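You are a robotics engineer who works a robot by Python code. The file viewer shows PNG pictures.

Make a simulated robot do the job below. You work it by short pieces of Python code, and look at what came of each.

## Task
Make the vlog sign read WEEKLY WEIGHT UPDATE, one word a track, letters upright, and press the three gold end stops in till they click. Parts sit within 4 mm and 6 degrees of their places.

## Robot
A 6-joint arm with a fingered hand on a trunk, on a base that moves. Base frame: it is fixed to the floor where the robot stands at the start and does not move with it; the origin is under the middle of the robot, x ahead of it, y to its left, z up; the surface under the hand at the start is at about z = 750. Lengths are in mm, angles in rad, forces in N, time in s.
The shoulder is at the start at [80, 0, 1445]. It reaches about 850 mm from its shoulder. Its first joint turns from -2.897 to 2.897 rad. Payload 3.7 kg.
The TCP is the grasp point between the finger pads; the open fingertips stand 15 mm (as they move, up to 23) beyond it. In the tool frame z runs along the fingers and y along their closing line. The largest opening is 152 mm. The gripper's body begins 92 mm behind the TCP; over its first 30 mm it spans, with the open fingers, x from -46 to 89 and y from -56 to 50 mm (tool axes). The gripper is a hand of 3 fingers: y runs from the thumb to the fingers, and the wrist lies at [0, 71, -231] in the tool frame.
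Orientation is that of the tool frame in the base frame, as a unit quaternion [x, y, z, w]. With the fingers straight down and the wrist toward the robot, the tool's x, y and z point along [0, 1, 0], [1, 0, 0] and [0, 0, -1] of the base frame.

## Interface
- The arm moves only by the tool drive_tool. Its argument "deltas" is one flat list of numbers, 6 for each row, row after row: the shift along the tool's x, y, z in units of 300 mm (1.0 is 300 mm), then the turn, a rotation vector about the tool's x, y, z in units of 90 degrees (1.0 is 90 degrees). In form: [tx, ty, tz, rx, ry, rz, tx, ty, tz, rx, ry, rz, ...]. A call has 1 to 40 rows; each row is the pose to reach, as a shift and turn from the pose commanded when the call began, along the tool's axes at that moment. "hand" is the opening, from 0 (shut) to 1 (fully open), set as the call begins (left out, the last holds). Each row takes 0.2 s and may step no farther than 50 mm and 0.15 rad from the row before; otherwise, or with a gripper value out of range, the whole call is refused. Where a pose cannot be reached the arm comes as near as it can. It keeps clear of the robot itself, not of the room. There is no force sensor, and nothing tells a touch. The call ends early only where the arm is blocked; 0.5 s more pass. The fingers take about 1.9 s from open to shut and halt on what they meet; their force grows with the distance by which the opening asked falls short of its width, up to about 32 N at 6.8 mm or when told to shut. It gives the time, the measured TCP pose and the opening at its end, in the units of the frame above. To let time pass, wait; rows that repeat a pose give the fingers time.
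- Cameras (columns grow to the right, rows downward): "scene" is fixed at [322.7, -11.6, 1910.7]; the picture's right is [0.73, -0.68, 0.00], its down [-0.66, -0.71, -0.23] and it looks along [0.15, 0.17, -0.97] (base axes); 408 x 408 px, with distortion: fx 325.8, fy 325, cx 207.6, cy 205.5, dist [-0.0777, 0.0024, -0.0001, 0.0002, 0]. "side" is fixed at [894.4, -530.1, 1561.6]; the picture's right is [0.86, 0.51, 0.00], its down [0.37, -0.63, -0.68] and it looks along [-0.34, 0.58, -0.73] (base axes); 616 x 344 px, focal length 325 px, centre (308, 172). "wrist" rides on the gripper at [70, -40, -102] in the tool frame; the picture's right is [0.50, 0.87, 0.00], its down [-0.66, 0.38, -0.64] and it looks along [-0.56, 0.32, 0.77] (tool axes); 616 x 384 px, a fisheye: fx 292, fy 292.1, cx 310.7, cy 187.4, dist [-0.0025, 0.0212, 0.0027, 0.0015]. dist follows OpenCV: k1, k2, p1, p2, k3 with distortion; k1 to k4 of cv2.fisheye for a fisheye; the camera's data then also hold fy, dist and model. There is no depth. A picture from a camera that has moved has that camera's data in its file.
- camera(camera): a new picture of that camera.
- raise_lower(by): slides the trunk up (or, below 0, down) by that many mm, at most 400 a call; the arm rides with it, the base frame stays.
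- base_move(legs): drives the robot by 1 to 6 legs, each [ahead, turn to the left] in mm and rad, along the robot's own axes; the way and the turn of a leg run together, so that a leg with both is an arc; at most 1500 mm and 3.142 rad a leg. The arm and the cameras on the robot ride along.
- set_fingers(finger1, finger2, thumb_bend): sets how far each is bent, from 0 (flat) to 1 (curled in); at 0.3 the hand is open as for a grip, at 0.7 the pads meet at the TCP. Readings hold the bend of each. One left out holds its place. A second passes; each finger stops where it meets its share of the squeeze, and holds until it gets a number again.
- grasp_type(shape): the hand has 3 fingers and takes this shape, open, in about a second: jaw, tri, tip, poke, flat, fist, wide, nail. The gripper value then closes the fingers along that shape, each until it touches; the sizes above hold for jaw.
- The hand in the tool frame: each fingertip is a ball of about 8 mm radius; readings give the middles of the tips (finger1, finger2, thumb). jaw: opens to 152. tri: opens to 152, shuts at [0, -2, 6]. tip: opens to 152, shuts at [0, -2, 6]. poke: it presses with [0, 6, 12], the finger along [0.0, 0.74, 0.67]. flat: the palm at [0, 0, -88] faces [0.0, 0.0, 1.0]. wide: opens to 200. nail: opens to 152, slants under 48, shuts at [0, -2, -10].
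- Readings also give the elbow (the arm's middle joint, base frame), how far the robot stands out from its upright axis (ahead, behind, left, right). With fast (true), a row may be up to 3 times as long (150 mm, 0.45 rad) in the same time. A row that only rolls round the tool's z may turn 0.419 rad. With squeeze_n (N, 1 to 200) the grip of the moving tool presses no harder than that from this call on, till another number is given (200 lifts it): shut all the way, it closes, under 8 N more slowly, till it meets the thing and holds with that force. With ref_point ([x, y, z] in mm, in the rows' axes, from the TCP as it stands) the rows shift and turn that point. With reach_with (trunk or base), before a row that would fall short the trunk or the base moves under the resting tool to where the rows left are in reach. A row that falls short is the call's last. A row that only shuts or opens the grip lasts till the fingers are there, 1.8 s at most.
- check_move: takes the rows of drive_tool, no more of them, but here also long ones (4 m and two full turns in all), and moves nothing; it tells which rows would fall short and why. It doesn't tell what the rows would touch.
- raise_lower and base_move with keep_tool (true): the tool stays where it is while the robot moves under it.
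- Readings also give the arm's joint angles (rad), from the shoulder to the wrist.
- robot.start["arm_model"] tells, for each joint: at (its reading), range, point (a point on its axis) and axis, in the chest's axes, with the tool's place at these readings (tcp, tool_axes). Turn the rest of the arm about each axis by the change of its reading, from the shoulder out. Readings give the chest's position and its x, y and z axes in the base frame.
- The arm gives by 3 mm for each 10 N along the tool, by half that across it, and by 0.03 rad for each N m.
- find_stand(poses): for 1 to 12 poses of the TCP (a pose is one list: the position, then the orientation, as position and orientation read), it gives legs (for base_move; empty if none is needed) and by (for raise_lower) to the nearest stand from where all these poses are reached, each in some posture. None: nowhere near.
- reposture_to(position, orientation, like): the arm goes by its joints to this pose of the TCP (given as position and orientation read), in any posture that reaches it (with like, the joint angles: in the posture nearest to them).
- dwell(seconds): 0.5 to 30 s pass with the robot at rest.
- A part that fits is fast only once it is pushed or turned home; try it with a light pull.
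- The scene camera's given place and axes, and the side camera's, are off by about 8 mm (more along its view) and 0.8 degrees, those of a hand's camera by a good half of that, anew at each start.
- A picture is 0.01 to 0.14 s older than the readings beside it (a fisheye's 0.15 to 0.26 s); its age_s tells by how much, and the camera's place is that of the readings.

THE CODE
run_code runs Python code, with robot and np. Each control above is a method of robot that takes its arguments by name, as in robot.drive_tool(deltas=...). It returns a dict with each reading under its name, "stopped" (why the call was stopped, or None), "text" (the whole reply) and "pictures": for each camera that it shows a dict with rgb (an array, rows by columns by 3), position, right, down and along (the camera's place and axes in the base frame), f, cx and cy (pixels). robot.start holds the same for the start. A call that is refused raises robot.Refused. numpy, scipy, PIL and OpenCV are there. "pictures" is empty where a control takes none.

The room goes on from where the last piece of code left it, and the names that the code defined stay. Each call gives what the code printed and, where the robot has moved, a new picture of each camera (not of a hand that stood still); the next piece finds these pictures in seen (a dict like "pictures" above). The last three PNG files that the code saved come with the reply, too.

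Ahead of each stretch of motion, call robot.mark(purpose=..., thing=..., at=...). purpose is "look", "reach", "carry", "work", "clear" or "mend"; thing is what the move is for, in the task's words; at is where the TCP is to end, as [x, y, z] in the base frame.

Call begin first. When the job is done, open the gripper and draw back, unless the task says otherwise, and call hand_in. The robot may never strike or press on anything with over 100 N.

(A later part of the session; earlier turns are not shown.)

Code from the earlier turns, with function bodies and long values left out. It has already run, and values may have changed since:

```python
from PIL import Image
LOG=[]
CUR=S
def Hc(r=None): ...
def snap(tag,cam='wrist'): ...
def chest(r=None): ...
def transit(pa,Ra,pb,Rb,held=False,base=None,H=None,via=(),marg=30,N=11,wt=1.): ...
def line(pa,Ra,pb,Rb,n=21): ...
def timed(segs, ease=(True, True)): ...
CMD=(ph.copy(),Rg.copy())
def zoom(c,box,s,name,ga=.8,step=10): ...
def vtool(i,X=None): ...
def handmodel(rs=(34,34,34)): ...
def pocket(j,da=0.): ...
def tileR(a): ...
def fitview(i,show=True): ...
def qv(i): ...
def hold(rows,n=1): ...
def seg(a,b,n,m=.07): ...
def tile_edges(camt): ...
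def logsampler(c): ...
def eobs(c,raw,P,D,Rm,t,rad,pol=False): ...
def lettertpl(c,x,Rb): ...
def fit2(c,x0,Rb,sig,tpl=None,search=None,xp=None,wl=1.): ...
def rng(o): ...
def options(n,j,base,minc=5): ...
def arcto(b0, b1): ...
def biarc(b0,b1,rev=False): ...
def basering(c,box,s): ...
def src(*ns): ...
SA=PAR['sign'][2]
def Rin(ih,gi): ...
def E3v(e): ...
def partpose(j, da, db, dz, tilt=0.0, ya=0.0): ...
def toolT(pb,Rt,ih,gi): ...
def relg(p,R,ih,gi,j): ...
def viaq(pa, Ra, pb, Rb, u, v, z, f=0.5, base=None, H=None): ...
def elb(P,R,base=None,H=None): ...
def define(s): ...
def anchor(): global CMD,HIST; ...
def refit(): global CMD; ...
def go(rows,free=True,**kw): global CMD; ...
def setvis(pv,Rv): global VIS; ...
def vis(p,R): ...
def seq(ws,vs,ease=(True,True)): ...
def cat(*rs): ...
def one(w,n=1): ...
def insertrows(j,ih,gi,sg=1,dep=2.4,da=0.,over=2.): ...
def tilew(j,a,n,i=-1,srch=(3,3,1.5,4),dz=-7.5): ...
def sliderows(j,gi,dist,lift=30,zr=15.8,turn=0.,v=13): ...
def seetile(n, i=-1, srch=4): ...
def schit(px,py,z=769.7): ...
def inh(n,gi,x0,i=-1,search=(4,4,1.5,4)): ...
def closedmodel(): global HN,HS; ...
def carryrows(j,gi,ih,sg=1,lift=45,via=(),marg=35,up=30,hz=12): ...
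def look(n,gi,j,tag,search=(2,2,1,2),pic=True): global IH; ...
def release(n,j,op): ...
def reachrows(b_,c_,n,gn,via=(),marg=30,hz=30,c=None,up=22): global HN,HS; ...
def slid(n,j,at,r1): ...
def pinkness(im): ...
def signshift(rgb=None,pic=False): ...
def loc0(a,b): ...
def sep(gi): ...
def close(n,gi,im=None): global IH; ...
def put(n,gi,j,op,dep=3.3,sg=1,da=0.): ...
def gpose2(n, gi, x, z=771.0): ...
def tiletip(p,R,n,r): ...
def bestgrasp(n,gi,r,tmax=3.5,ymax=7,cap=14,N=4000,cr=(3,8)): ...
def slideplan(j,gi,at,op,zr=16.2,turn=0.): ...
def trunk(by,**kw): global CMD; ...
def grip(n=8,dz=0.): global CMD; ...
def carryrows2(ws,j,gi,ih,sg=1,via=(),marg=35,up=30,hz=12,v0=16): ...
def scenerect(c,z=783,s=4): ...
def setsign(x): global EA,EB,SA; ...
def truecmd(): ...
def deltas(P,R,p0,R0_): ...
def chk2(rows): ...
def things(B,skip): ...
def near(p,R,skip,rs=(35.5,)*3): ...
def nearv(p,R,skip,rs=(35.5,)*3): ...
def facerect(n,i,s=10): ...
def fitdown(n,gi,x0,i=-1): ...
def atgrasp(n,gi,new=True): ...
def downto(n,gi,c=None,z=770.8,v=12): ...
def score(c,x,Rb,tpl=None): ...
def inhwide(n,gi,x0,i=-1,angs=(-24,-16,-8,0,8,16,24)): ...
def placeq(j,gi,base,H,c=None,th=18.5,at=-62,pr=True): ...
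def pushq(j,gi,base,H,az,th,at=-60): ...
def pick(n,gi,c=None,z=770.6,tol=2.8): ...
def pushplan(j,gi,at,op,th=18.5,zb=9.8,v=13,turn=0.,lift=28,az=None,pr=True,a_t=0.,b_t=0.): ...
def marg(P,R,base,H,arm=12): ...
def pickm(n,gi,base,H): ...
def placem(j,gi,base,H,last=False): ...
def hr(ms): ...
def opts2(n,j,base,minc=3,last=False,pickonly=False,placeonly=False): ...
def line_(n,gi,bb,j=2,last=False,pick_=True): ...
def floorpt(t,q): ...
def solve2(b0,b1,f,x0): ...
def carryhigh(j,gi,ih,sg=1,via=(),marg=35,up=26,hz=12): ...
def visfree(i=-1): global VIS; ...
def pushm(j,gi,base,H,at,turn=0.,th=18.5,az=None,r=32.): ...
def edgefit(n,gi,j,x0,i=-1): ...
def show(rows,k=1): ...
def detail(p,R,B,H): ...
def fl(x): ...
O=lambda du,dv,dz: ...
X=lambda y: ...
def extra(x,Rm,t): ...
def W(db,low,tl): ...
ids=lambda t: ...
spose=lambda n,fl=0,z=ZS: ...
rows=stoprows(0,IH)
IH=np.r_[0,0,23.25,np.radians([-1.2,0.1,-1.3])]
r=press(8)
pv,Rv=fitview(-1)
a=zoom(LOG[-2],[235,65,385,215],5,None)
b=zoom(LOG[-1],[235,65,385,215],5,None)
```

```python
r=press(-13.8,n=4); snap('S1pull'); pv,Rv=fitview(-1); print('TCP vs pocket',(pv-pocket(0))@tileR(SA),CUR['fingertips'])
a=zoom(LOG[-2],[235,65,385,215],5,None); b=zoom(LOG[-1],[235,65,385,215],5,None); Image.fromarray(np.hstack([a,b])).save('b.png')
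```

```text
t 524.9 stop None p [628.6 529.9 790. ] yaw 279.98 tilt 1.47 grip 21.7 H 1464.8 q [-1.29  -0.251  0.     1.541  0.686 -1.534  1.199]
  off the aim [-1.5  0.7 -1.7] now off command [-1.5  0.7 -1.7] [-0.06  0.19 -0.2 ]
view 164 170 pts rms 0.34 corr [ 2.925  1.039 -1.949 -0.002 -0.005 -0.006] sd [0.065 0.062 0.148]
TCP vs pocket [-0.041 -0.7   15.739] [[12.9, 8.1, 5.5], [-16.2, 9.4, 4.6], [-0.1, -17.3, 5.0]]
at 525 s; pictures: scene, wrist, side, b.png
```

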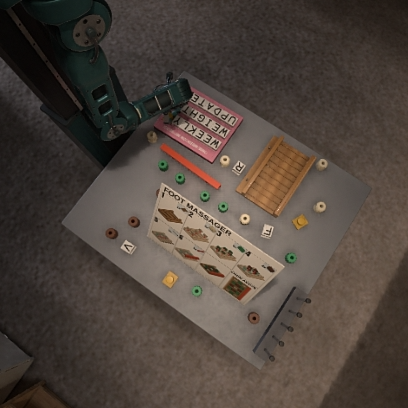

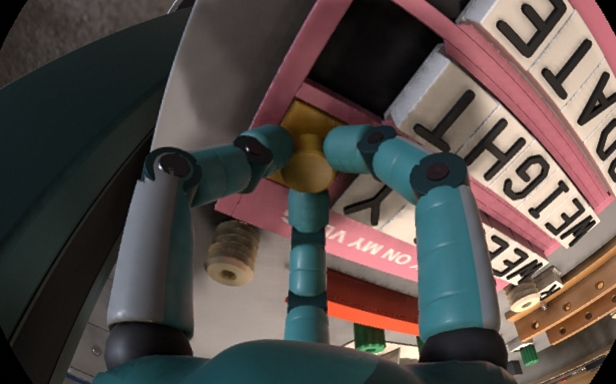

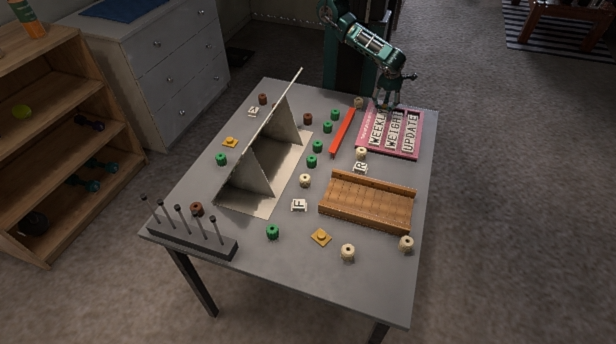

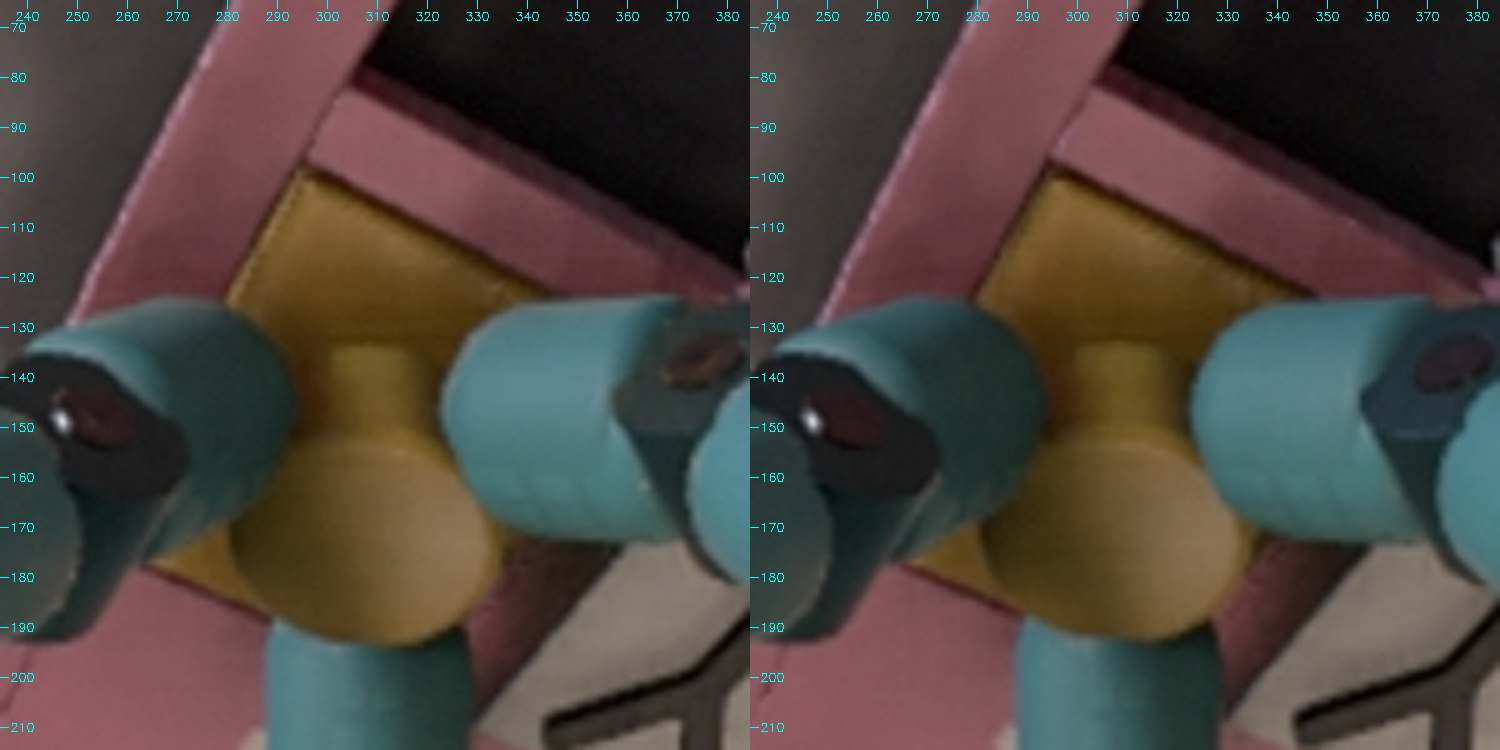

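```python
snap('S1pull2'); pv,Rv=fitview(-1); print('TCP vs pocket',(pv-pocket(0))@tileR(SA)); x=signshift()
a=zoom(LOG[-3],[180,30,440,290],3,None,step=20); b=zoom(LOG[-1],[180,30,440,290],3,None,step=20); Image.fromarray(np.hstack([a,b])).save('b.png')
```

```text
view 165 171 pts rms 0.37 corr [ 2.905  1.035 -1.961  0.002 -0.006 -0.007] sd [0.066 0.064 0.148]
TCP vs pocket [-0.041 -0.68  15.727]
sign shift since start: along -6.3 across 3.7 turn 1.12 deg
at 525 s; pictures: b.png
```

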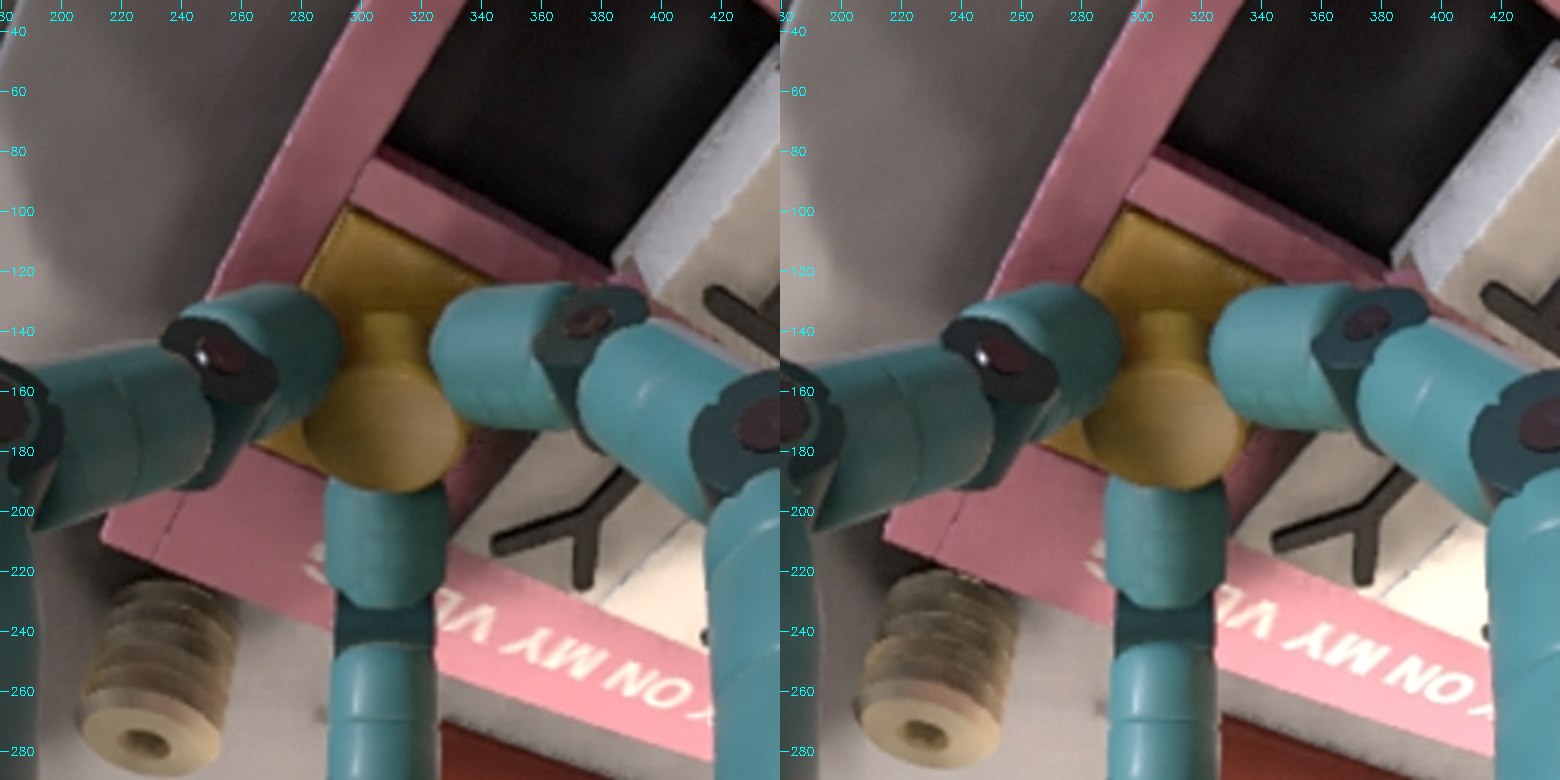

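```python
r=press(-2.5,n=1); snap('S1pull3'); pv,Rv=fitview(-1); print('TCP vs pocket',(pv-pocket(0))@tileR(SA),CUR['fingertips'])
a=zoom(LOG[-2],[180,30,440,290],3,None,step=20); b=zoom(LOG[-1],[180,30,440,290],3,None,step=20); Image.fromarray(np.hstack([a,b])).save('b.png')
```

```text
t 525.5 stop None p [630.6 528.9 793.6] yaw 279.98 tilt 1.38 grip 21.7 H 1465.1 q [-1.288 -0.255  0.     1.555  0.686 -1.545  1.203]
  off the aim [ 0.5 -0.3 -0.6] now off command [ 0.5 -0.3 -0.6] [-0.18  0.18 -0.2 ]
view 166 169 pts rms 0.42 corr [ 1.948  2.429 -5.213 -0.007 -0.007 -0.008] sd [0.069 0.068 0.159]
TCP vs pocket [ 0.037 -0.759 16.033] [[12.9, 8.1, 5.5], [-15.2, 9.4, 6.6], [-0.1, -17.3, 5.0]]
at 526 s; pictures: scene, wrist, side, b.png
```

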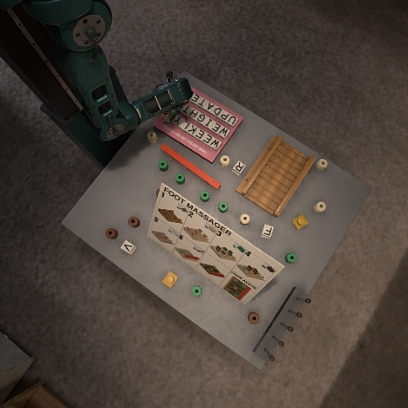

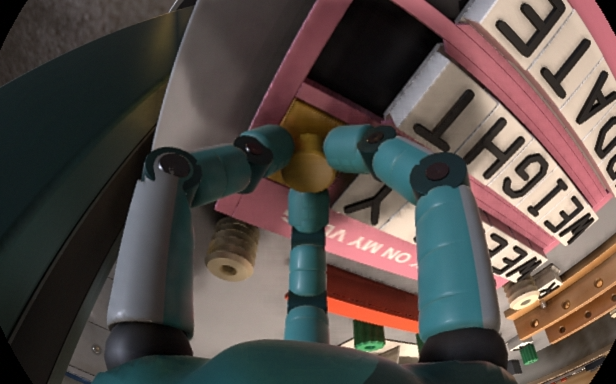

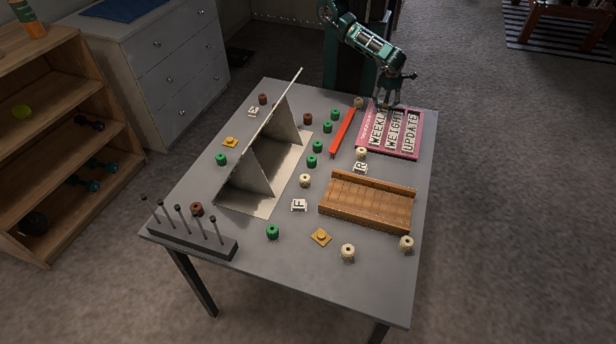

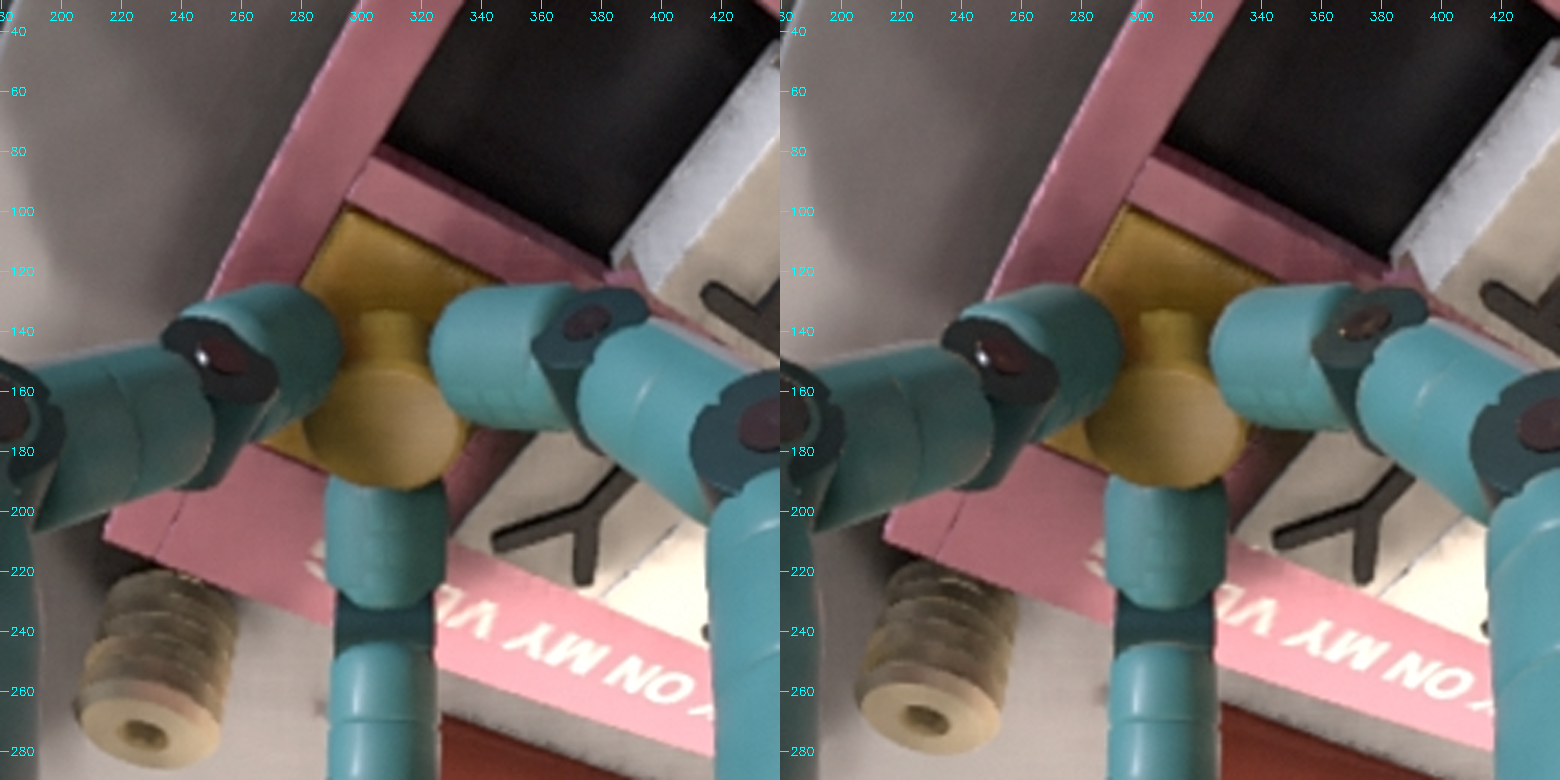

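```python
r=press(5.6,n=2)
robot.mark(purpose='clear',thing='gold end stop',at=[float(x) for x in CMD[0]+[0,0,35]])
r=go(one(CMD,1),free=False,hand=34/152,squeeze_n=200); print(r['fingertips'])
snap('S1rel'); pv,Rv=fitview(-1); print('TCP vs pocket',(pv-pocket(0))@tileR(SA)); x=signshift(); setsign(x)
HS,HN=handmodel((27,27,27)); pg,Rg=spose('S2'); BL=chest(); print(near(pg,Rg,'S2',(27,)*3))
for H in range(1360,1470,15): print(H,detail(pg,Rg,BL,H),detail(pg+[0,0,35],Rg,BL,H))
```

```text
t 526.2 stop None p [629.2 530.  789.2] yaw 279.98 tilt 1.31 grip 21.7 H 1465.2 q [-1.292 -0.248  0.     1.529  0.688 -1.525  1.194]
  off the aim [-0.9  0.8  0.6] now off command [-0.9  0.8  0.6] [-0.17  0.07 -0.2 ]
t 527.4 stop None p [629.4 529.9 789.7] yaw 279.98 tilt 1.31 grip 34.5 H 1465.0 q [-1.293 -0.25   0.     1.534  0.686 -1.527  1.197]
  off the aim [-0.7  0.7  1.1] now off command [-0.7  0.7  1.1] [-0.17  0.07 -0.2 ]
[[20.1, 11.8, 6.0], [-22.0, 12.5, 5.5], [-0.2, -25.3, 6.5]]
view 167 169 pts rms 0.33 corr [ 2.199  0.662 -1.426  0.001 -0.003 -0.005] sd [0.065 0.06  0.148]
TCP vs pocket [-0.255 -1.122 16.078]
sign shift since start: along -6.2 across 3.6 turn 1.02 deg

1360 (0.88, 1.15, 27, 6, 28, 'f2_-44', 2.12) (0.79, 1.31, 29, 6, 46, 'f2_-5', 2.21)
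1375 (0.92, 1.08, 33, 6, 28, 'f2_-44', 2.08) (0.83, 1.25, 34, 6, 46, 'f2_-5', 2.17)
1390 (0.95, 0.99, 39, 6, 28, 'f2_-44', 2.03) (0.87, 1.18, 39, 6, 46, 'f2_-5', 2.14)
1405 (0.85, 0.89, 46, 6, 28, 'f2_-44', 1.98) (0.91, 1.1, 45, 6, 46, 'f2_-5', 2.1)
1420 (0.73, 0.77, 57, 6, 28, 'f2_-44', 1.91) (0.95, 1.02, 53, 6, 46, 'f2_-5', 2.05)
1435 (0.57, 0.61, 73, 6, 28, 'f2_-44', 1.8) (0.89, 0.92, 63, 6, 46, 'f2_-5', 2.0)
1450 None (0.78, 0.81, 76, 6, 46, 'f2_-5', 1.93)
1465 None (0.63, 0.67, 92, 6, 46, 'f2_-5', 1.84)
at 527 s; pictures: scene, wrist, side
```

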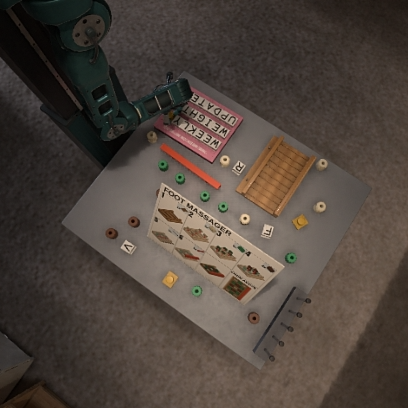

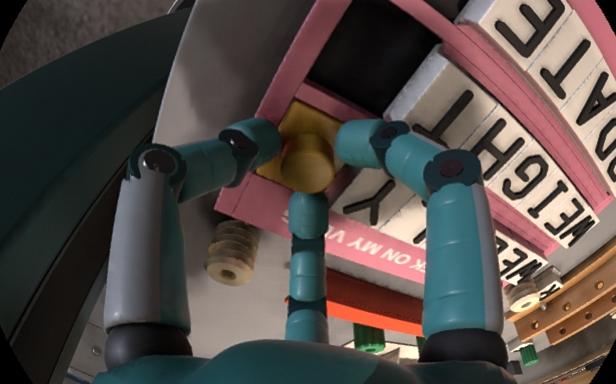

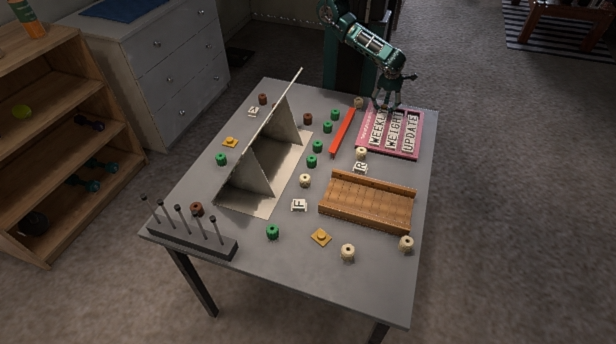

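```python
dH=Hc()-1415; b_=CMD; c_=(CMD[0]+[0,0,34],CMD[1]); ap=(pg+[0,0,35+dH],Rg)
P,RR=transit(*c_,*ap,via=[viaq(*c_,*ap,*v) for v in [(520,620,890,.3),(420,510,1030,.8),(290,460,1090,1.),(150,430,1010,1.)]],marg=45,N=13)
rows=hold(timed([(*line(*b_,*c_),16),(P,RR,45)])); pathclr(rows,False); show(rows,2); chk2(rows)
```

```text
transit: clearance [ 26.  68. 106. 141. 106.  63.  47.  45.  64.  76.  63.] min 26 max tilt 10 z [ 823.  908.  996. 1076. 1011.  859.] q6 1.27>2.07 lim 0.05
   ok lim 0.05 card 44 (row 20, f1_5); floor 4 (row 0, f0_5)
[[566, 788, 801, 65, -52, 1, 44, 122], [564, 781, 827, 60, -61, 1, 36, 128], [551, 741, 854, 39, -66, 2, 28, 135], [535, 695, 884, 20, -55, 2, 18, 143], [516, 652, 915, 14, -36, 3, 10, 153], [492, 613, 945, 15, -19, 2, 6, 164], [465, 579, 975, 20, -6, 3, 5, 174], [432, 546, 1006, 36, 4, 6, 5, 186], [393, 515, 1039, 62, 5, 8, 5, 200], [344, 485, 1070, 99, -8, 10, 5, 216], [273, 458, 1078, 136, -37, 8, 7, 225], [205, 441, 1028, 145, -55, 5, 25, 220], [149, 431, 962, 153, -72, 2, 51, 214], [97, 423, 893, 171, -100, 1, 81, 209], [72, 422, 859, 185, -121, 0, 94, 207]]
30 rows: every row is in reach
at 527 s; pictures: scene, wrist, side
```

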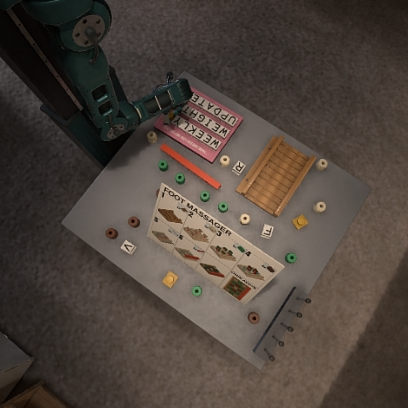

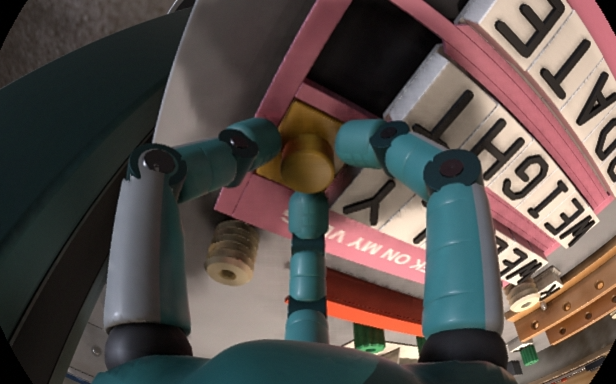

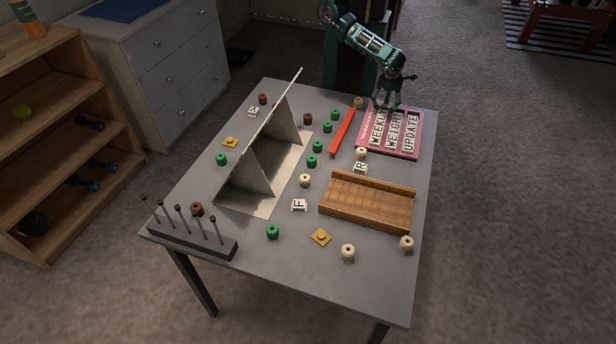

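```python
robot.mark(purpose='reach',thing='gold end stop',at=[float(x) for x in pg])
r=go(rows); r=trunk(-dH)
snap('S2hov'); x,I=seestop('S2'); Image.fromarray(showstop(I)).save('b.png')
```

```text
t 533.8 stop None p [213.3  77.2 859.8] yaw 101.25 tilt 0.16 grip 35.3 H 1465.0 q [ 0.859  0.377  0.     1.059  0.607 -1.025  2.066]
  off the aim [-0.9  0.4  0.5] now off command [-0.7  0.2  0.2] [-0.11  0.09 -0.03]
t 535.0 stop None p [214.3  77.8 810.6] yaw 101.25 tilt 0.26 grip 35.3 H 1415.3 q [ 0.857  0.377  0.     1.054  0.607 -1.021  2.063]
  off the aim [0.3 0.8 1. ]
S2 at [213.867  77.156 750.6  ] up 11.2 moved [-0.333  0.356] (78, 29) 0.2
at 535 s; pictures: scene, wrist, side, b.png
```

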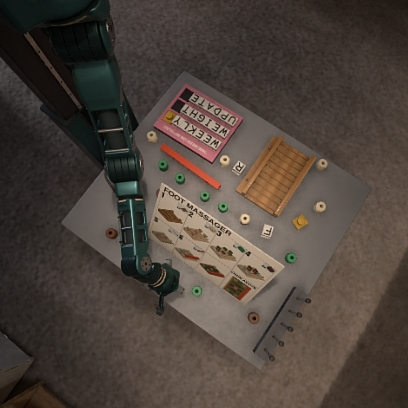

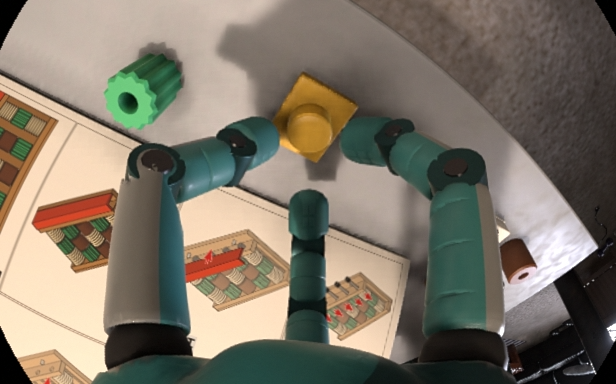

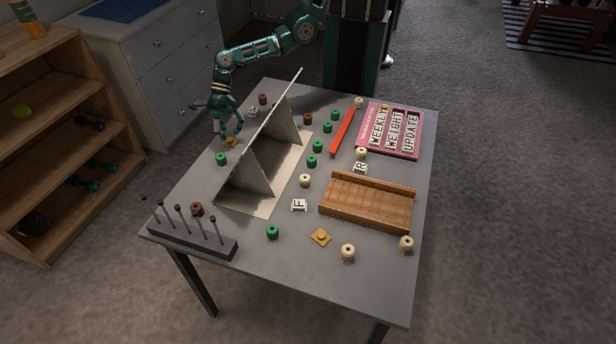

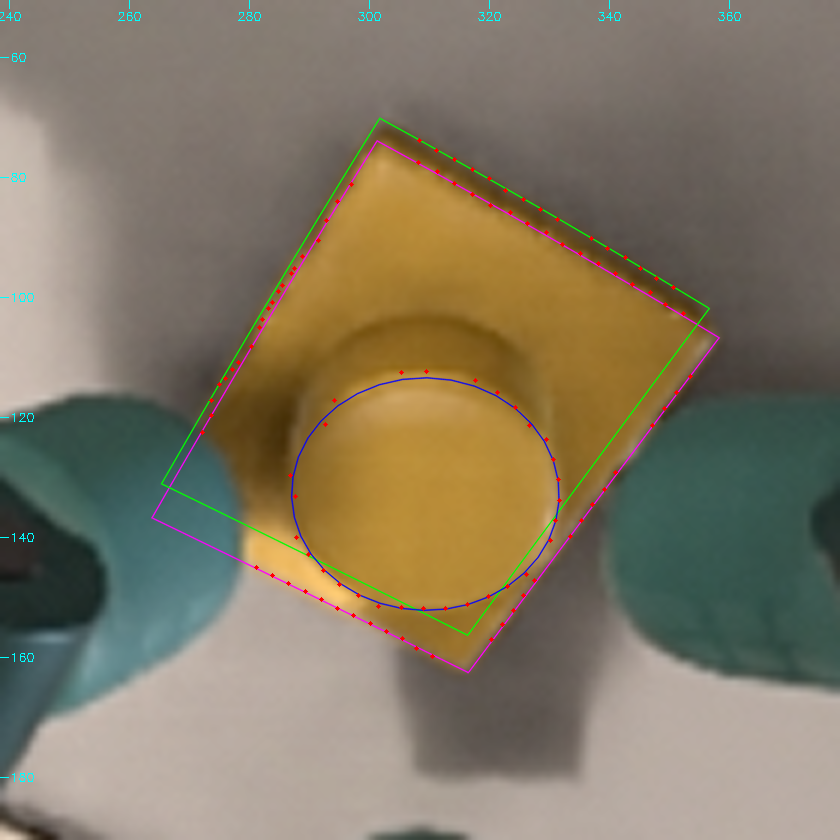

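```python
x,I=stopdown('S2',op=None)
if np.abs(x[:2]).max()<2.8 and 21.8<x[2]<25.8 and not CUR['stopped']: stopclose('S2',x)
```

```text
t 536.2 stop None p [212.4  77.4 774.5] yaw 101.25 tilt 0.00 grip 35.4 H 1415.3 q [ 0.857  0.436  0.     0.813  0.686 -0.876  1.93 ]
  off the aim [-1.5  0.2 -0.1] now off command [-1.3  0.2 -0.1] [-0.06  0.1   0.12]
in hand frame [ 0.934 -0.715 24.769] [-0.3 -0.5  0.4] expected [-0.415 -0.301 23.507] (46, 35) 0.31 [[21.7, 13.4, 5.7], [-22.0, 12.5, 5.5], [-0.2, -25.3, 6.5]]
t 537.3 stop None p [212.7  77.6 774.6] yaw 101.25 tilt 0.11 grip 21.2 H 1415.3 q [ 0.857  0.435  0.     0.817  0.686 -0.878  1.932]
  off the aim [-1.   0.4 -0. ] now off command [-1.   0.4 -0. ] [-0.07  0.21  0.12]
tips [[16.7, 10.5, 6.6], [-14.5, 8.4, 6.0], [0.0, -19.9, 6.2]] [0.64, 0.65, 0.64]
held: [ 1.684  0.631 24.078] [-3.8 -1.2  0. ] (41, 32) 0.19 | knob at tips [ 2.  -0.5] by tips [ 1.8 -1.1] r 18.9
at 537 s; pictures: scene, wrist, side, b.png
```

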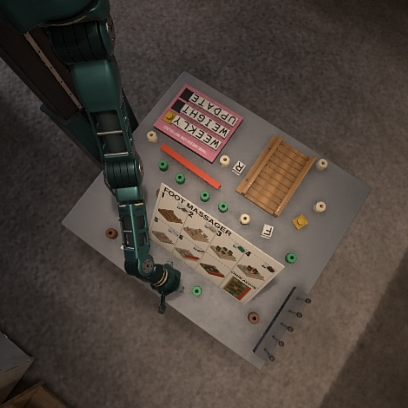

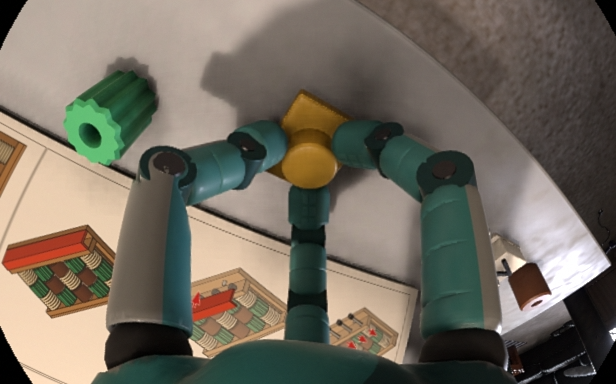

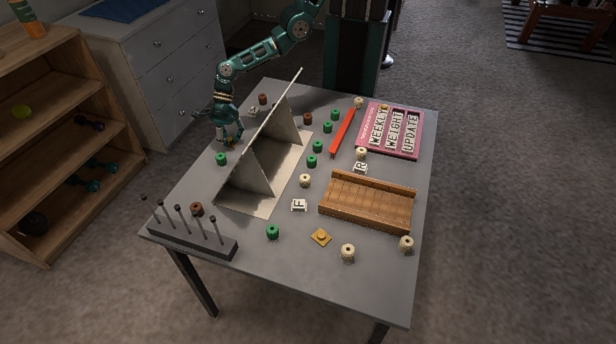

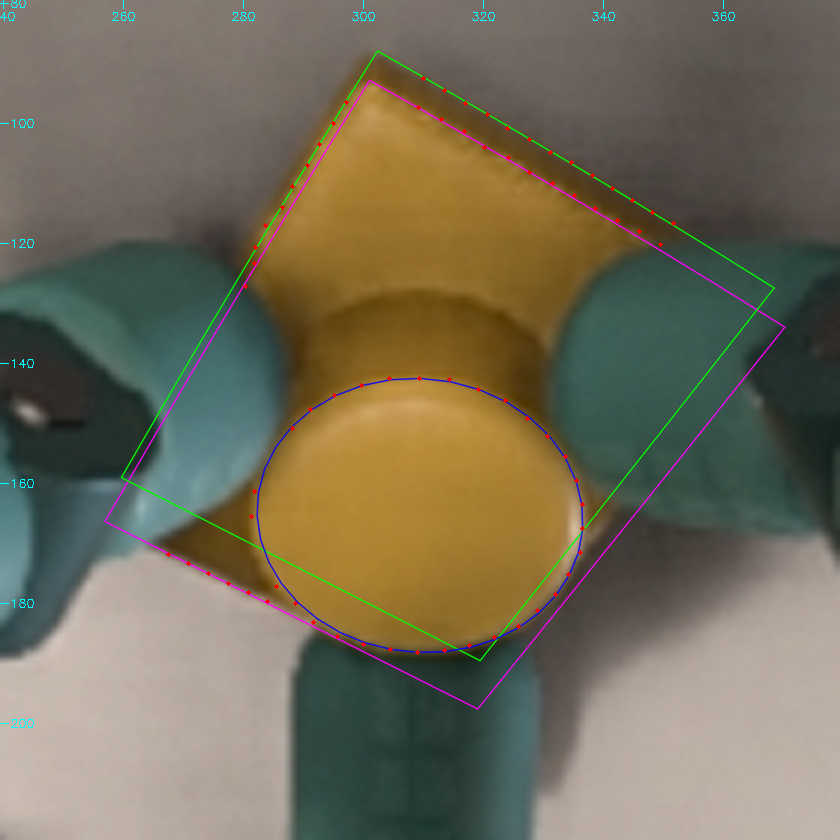

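```python
robot.mark(purpose='carry',thing='gold end stop',at=[float(x) for x in pocket(1)+[0,0,16]])
r=trunk(50); print(r['fingertips']); snap('S2up')
IH,I=inhs(np.r_[1.2,-.5,24,0,0,0],sig=(1.5,1.5,1.5,.012,.012,.06)); a=showstop(I,4,70)
rows=stopcarry(1,IH,lift=0,via=[(150,430,1010,0),(290,460,1100,0),(430,510,1030,.2),(570,650,890,.7)],marg=45,N=13); pathclr(rows); show(rows,2); assert chk2(rows)
r=go(rows); print(r['fingertips'])
snap('S2hov'); i=len(LOG)-1; pv,Rv=fitview(i); IH,I=inhs(IH,i,(1.5,1.5,1,2),sig=(1.5,1.5,1.5,.012,.012,.06)); relg(pv,Rv,IH,3,1); setvis(pv,Rv); Image.fromarray(np.hstack([a,showstop(I,4,70)])).save('b.png')
```

```text
t 538.4 stop None p [215.3  77.9 823.6] yaw 101.25 tilt 0.00 grip 22.3 H 1464.3 q [ 0.857  0.431  0.     0.824  0.682 -0.881  1.936]
  off the aim [ 1.6  0.7 -1. ]
[[16.7, 10.5, 6.6], [-15.0, 8.8, 4.6], [0.0, -19.9, 6.2]]
held: [ 1.672 -0.276 22.867] [-1.7 -1.3  0.5] (44, 30) 0.39 | knob at tips [ 2.1 -0.8] by tips [ 1.4 -0.9] r 19.1
transit: clearance [ 21.  69.  64.  45.  45.  62. 114. 151. 118.  74.  31.] min 21 max tilt 11 z [ 824.  998. 1086. 1010.  922.  836.] q6 1.94>1.22 lim 0.05
   ok lim 0.05 card 44 (row 9, held); floor 3 (row 29, held)
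[[78, 420, 837, 188, -124, 1, 90, 196], [113, 422, 902, 166, -94, 2, 72, 204], [154, 425, 974, 156, -76, 4, 45, 211], [202, 433, 1040, 153, -66, 6, 21, 219], [269, 446, 1085, 147, -48, 9, 7, 226], [346, 471, 1078, 113, -16, 11, 5, 220], [401, 502, 1048, 75, 1, 9, 5, 204], [444, 536, 1017, 45, 3, 7, 5, 189], [480, 572, 986, 25, -6, 4, 6, 176], [513, 609, 957, 15, -21, 3, 9, 165], [542, 651, 927, 15, -40, 3, 16, 154], [569, 695, 897, 27, -56, 4, 24, 144], [595, 740, 867, 49, -57, 5, 34, 134], [617, 779, 841, 67, -42, 7, 41, 124], [620, 788, 819, 71, -34, 7, 47, 117], [620, 788, 808, 72, -30, 7, 50, 114]]
31 rows: every row is in reach
t 545.1 stop None p [683.3 538.9 808.8] yaw 282.29 tilt 7.55 grip 21.8 H 1464.3 q [-1.312 -0.202  0.     1.567  0.726 -1.506  1.143]
  off the aim [-0.5 -0.5  0.3] now off command [-0.4 -0.3  0.2] [-0.15 -0.12 -0.39]
[[17.8, 10.1, 5.0], [-13.8, 7.8, 4.7], [0.0, -18.1, 5.4]]
view 172 297 pts rms 0.34 corr [ 1.111 -1.14  -0.478  0.006 -0.004 -0.001] sd [0.08  0.069 0.13 ]
held: [ 2.324 -0.548 22.482] [-1.2 -1.   1.3] (40, 23) 0.14 | knob at tips [ 2.6 -0.9] by tips [ 2.7 -0.1] r 18.2
part vs pocket: along -0.81 across -1.63 above rim 14.61 | rot about along -6.6 across -0.5 yaw -1.2 | TCP above rim 36.6
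at 545 s; pictures: scene, wrist, side, b.png
```

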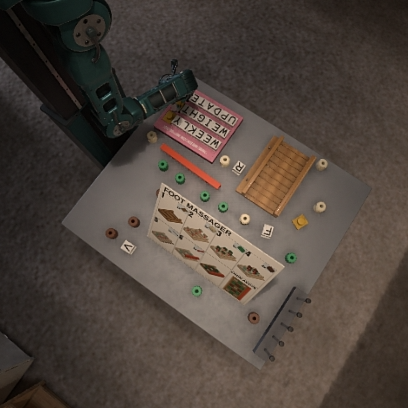

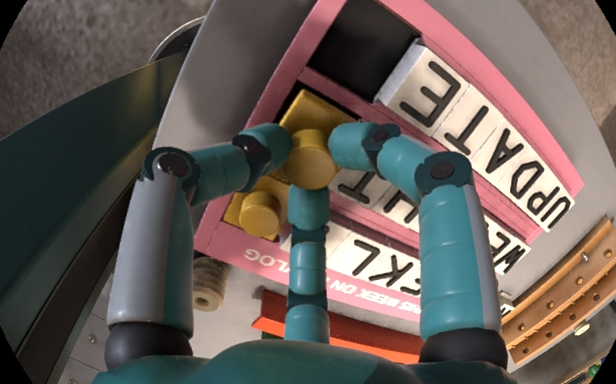

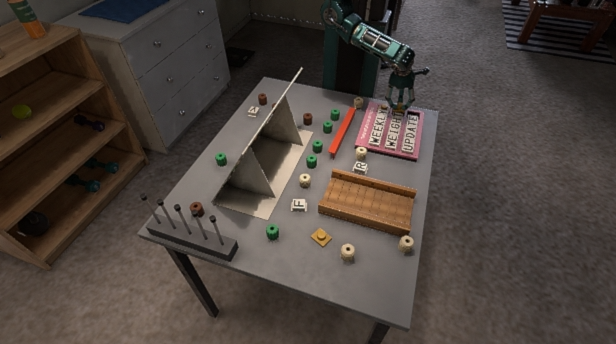

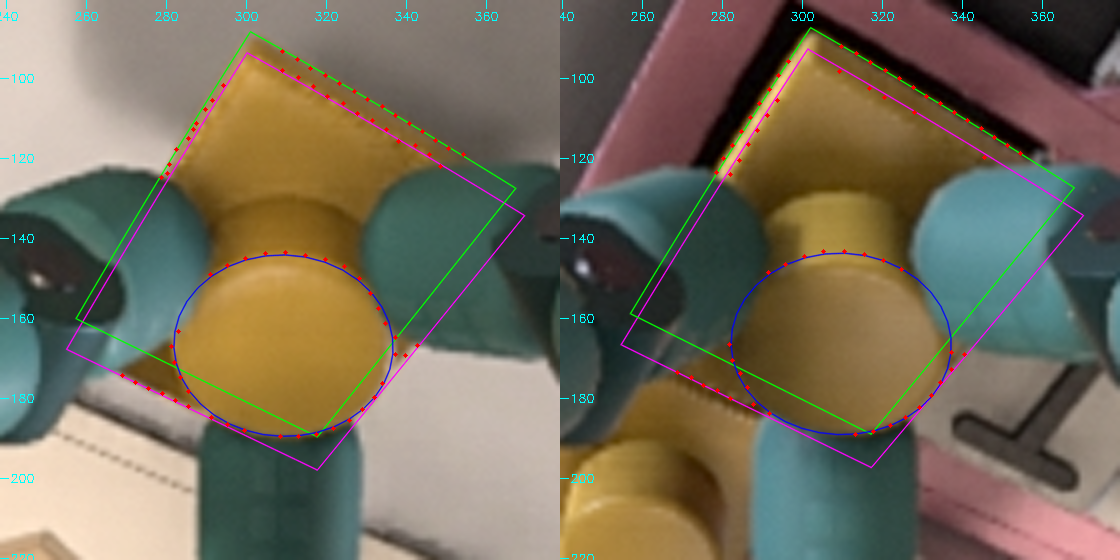

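```python
rows=stoprows(1,IH); r=go(rows,free=False); print(r['fingertips'])
snap('S2in'); pv,Rv=fitview(-1); relg(pv,Rv,IH,3,1); setvis(pv,Rv)
a=zoom(LOG[-2],[235,65,385,215],5,None); b=zoom(LOG[-1],[235,65,385,215],5,None); Image.fromarray(np.hstack([a,b])).save('b.png')
```

```text
t 547.6 stop None p [684.9 539.7 791.1] yaw 283.90 tilt 1.45 grip 22.9 H 1464.3 q [-1.351 -0.098  0.     1.408  0.693 -1.539  1.194]
  off the aim [0.9 0.1 0.9] now off command [0.9 0.1 0.9] [0.15 0.13 0.18]
[[16.2, 8.5, 5.0], [-15.0, 8.1, 5.4], [0.5, -18.1, 4.5]]
view 173 269 pts rms 0.36 corr [ 0.763 -0.976 -0.448  0.002 -0.002 -0.003] sd [0.056 0.059 0.113]
part vs pocket: along -0.79 across -0.95 above rim -3.86 | rot about along 0.4 across -0.1 yaw 0.4 | TCP above rim 18.6
at 548 s; pictures: scene, wrist, side, b.png
```

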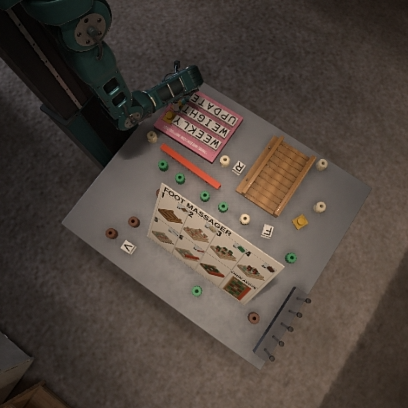

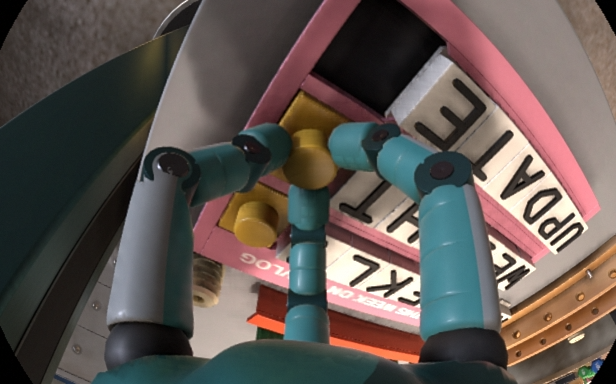

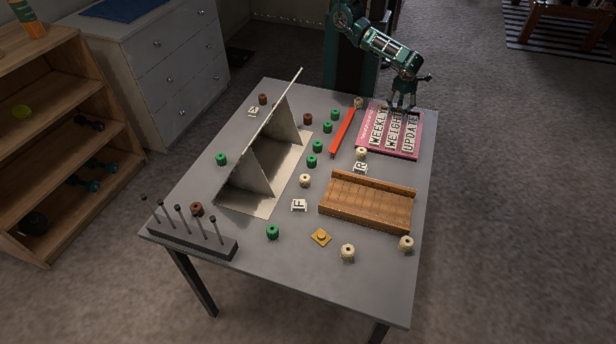

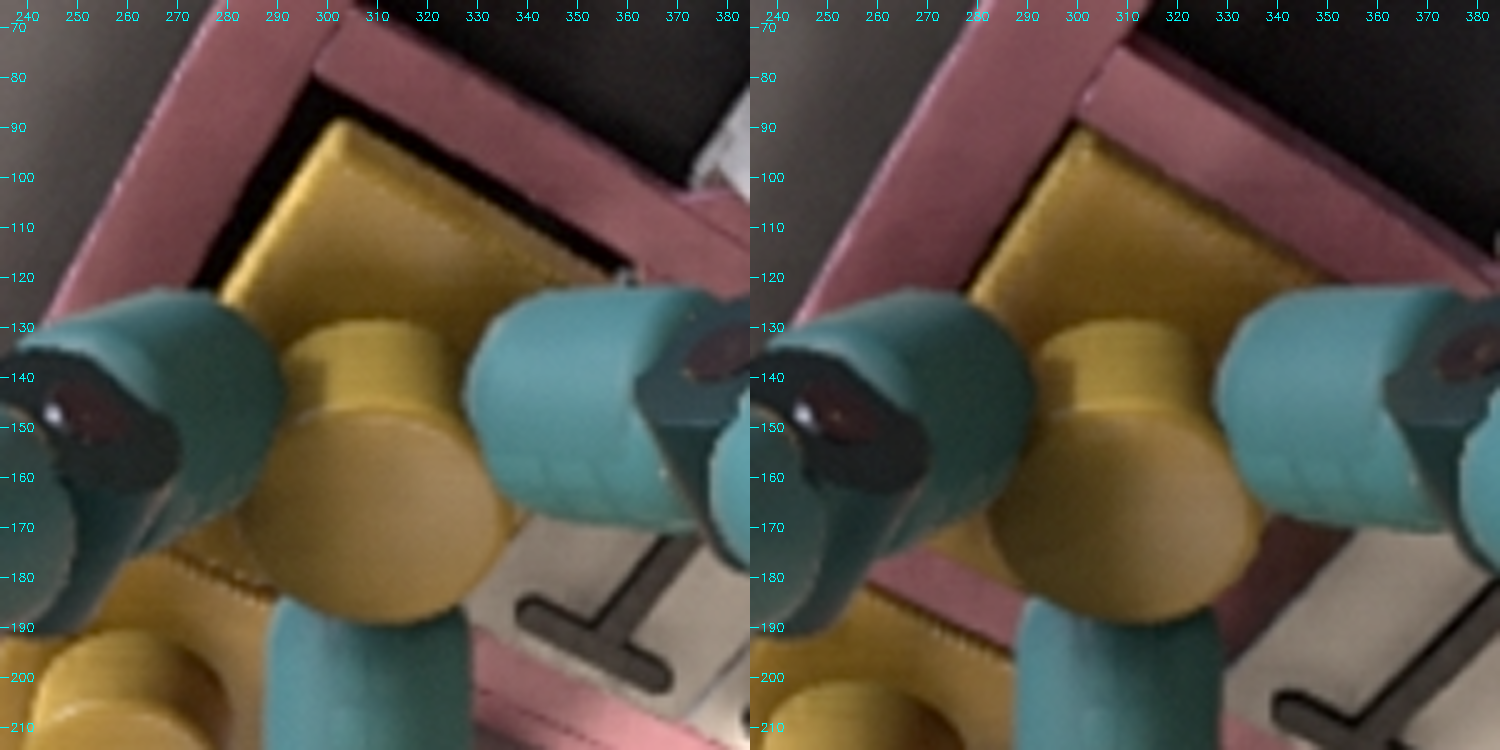

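```python
define('''
def home(n,j,d,db=0.):
    robot.mark(purpose='work',thing='gold end stop',at=[float(x) for x in pocket(j)+[0,0,15]])
    p,R=CMD; k=5; s=np.r_[np.arange(1,k+1)/k,1]
    r=go((p+EB*db*np.minimum(1,s*3)[:,None]-np.outer(s,[0,0,d]),np.array([R]*(k+1))),free=False,hand=0,squeeze_n=25)
    snap(n+'press'); pv,Rv=fitview(-1); q1=(pv-pocket(j))@tileR(SA); z1=pose()[0][2]; e=z1-CMD[0][2]; print('pressed: TCP vs pocket',q1,'gives %.1f'%e,CUR['fingertips'])
    if r['stopped'] or q1[2]>16.5 or e<7: print('CHECK'); return None
    r=press(-(e+4.8),n=4); time.sleep(.3); snap(n+'pull'); pv,Rv=fitview(-1); q2=(pv-pocket(j))@tileR(SA); z2=pose()[0][2]
    print('pulled: hand rose %.1f, against the sign %.1f'%(z2-z1,q2[2]-q1[2]),CUR['fingertips'])
    a=zoom(LOG[-2],[180,30,440,290],3,None,step=20); b=zoom(LOG[-1],[180,30,440,290],3,None,step=20); Image.fromarray(np.hstack([a,b])).save('b.png'); return z1,z2,q2[2]-q1[2]
''')
res=home('S2',1,13.6,db=.7)
```

```text
t 548.9 stop None p [684.8 540.4 786.8] yaw 283.91 tilt 1.69 grip 23.1 H 1465.5 q [-1.349 -0.091  0.     1.381  0.696 -1.52   1.176]
  off the aim [ 1.5  0.9 10.2] now off command [ 1.5  0.9 10.2] [ 0.31 -0.2   0.18]
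view 174 270 pts rms 0.37 corr [ 0.413 -0.849  0.027  0.001 -0.001 -0.002] sd [0.052 0.058 0.104]
pressed: TCP vs pocket [-0.992  2.055 14.57 ] gives 10.2 [[16.2, 8.5, 5.0], [-14.0, 7.8, 4.2], [-0.4, -17.2, 5.1]]
t 550.1 stop None p [684.6 539.6 790.3] yaw 283.67 tilt 1.45 grip 22.7 H 1463.5 q [-1.351 -0.099  0.     1.407  0.693 -1.536  1.19 ]
  off the aim [ 1.3  0.1 -1.3] now off command [ 1.3  0.1 -1.3] [ 0.15  0.13 -0.05]
view 175 273 pts rms 0.39 corr [ 0.574 -0.71  -2.761 -0.002 -0.002 -0.002] sd [0.052 0.058 0.106]
pulled: hand rose 3.5, against the sign 0.9 [[16.2, 8.5, 5.0], [-13.4, 7.9, 4.5], [0.2, -18.4, 4.9]]
at 550 s; pictures: scene, wrist, side, b.png
```

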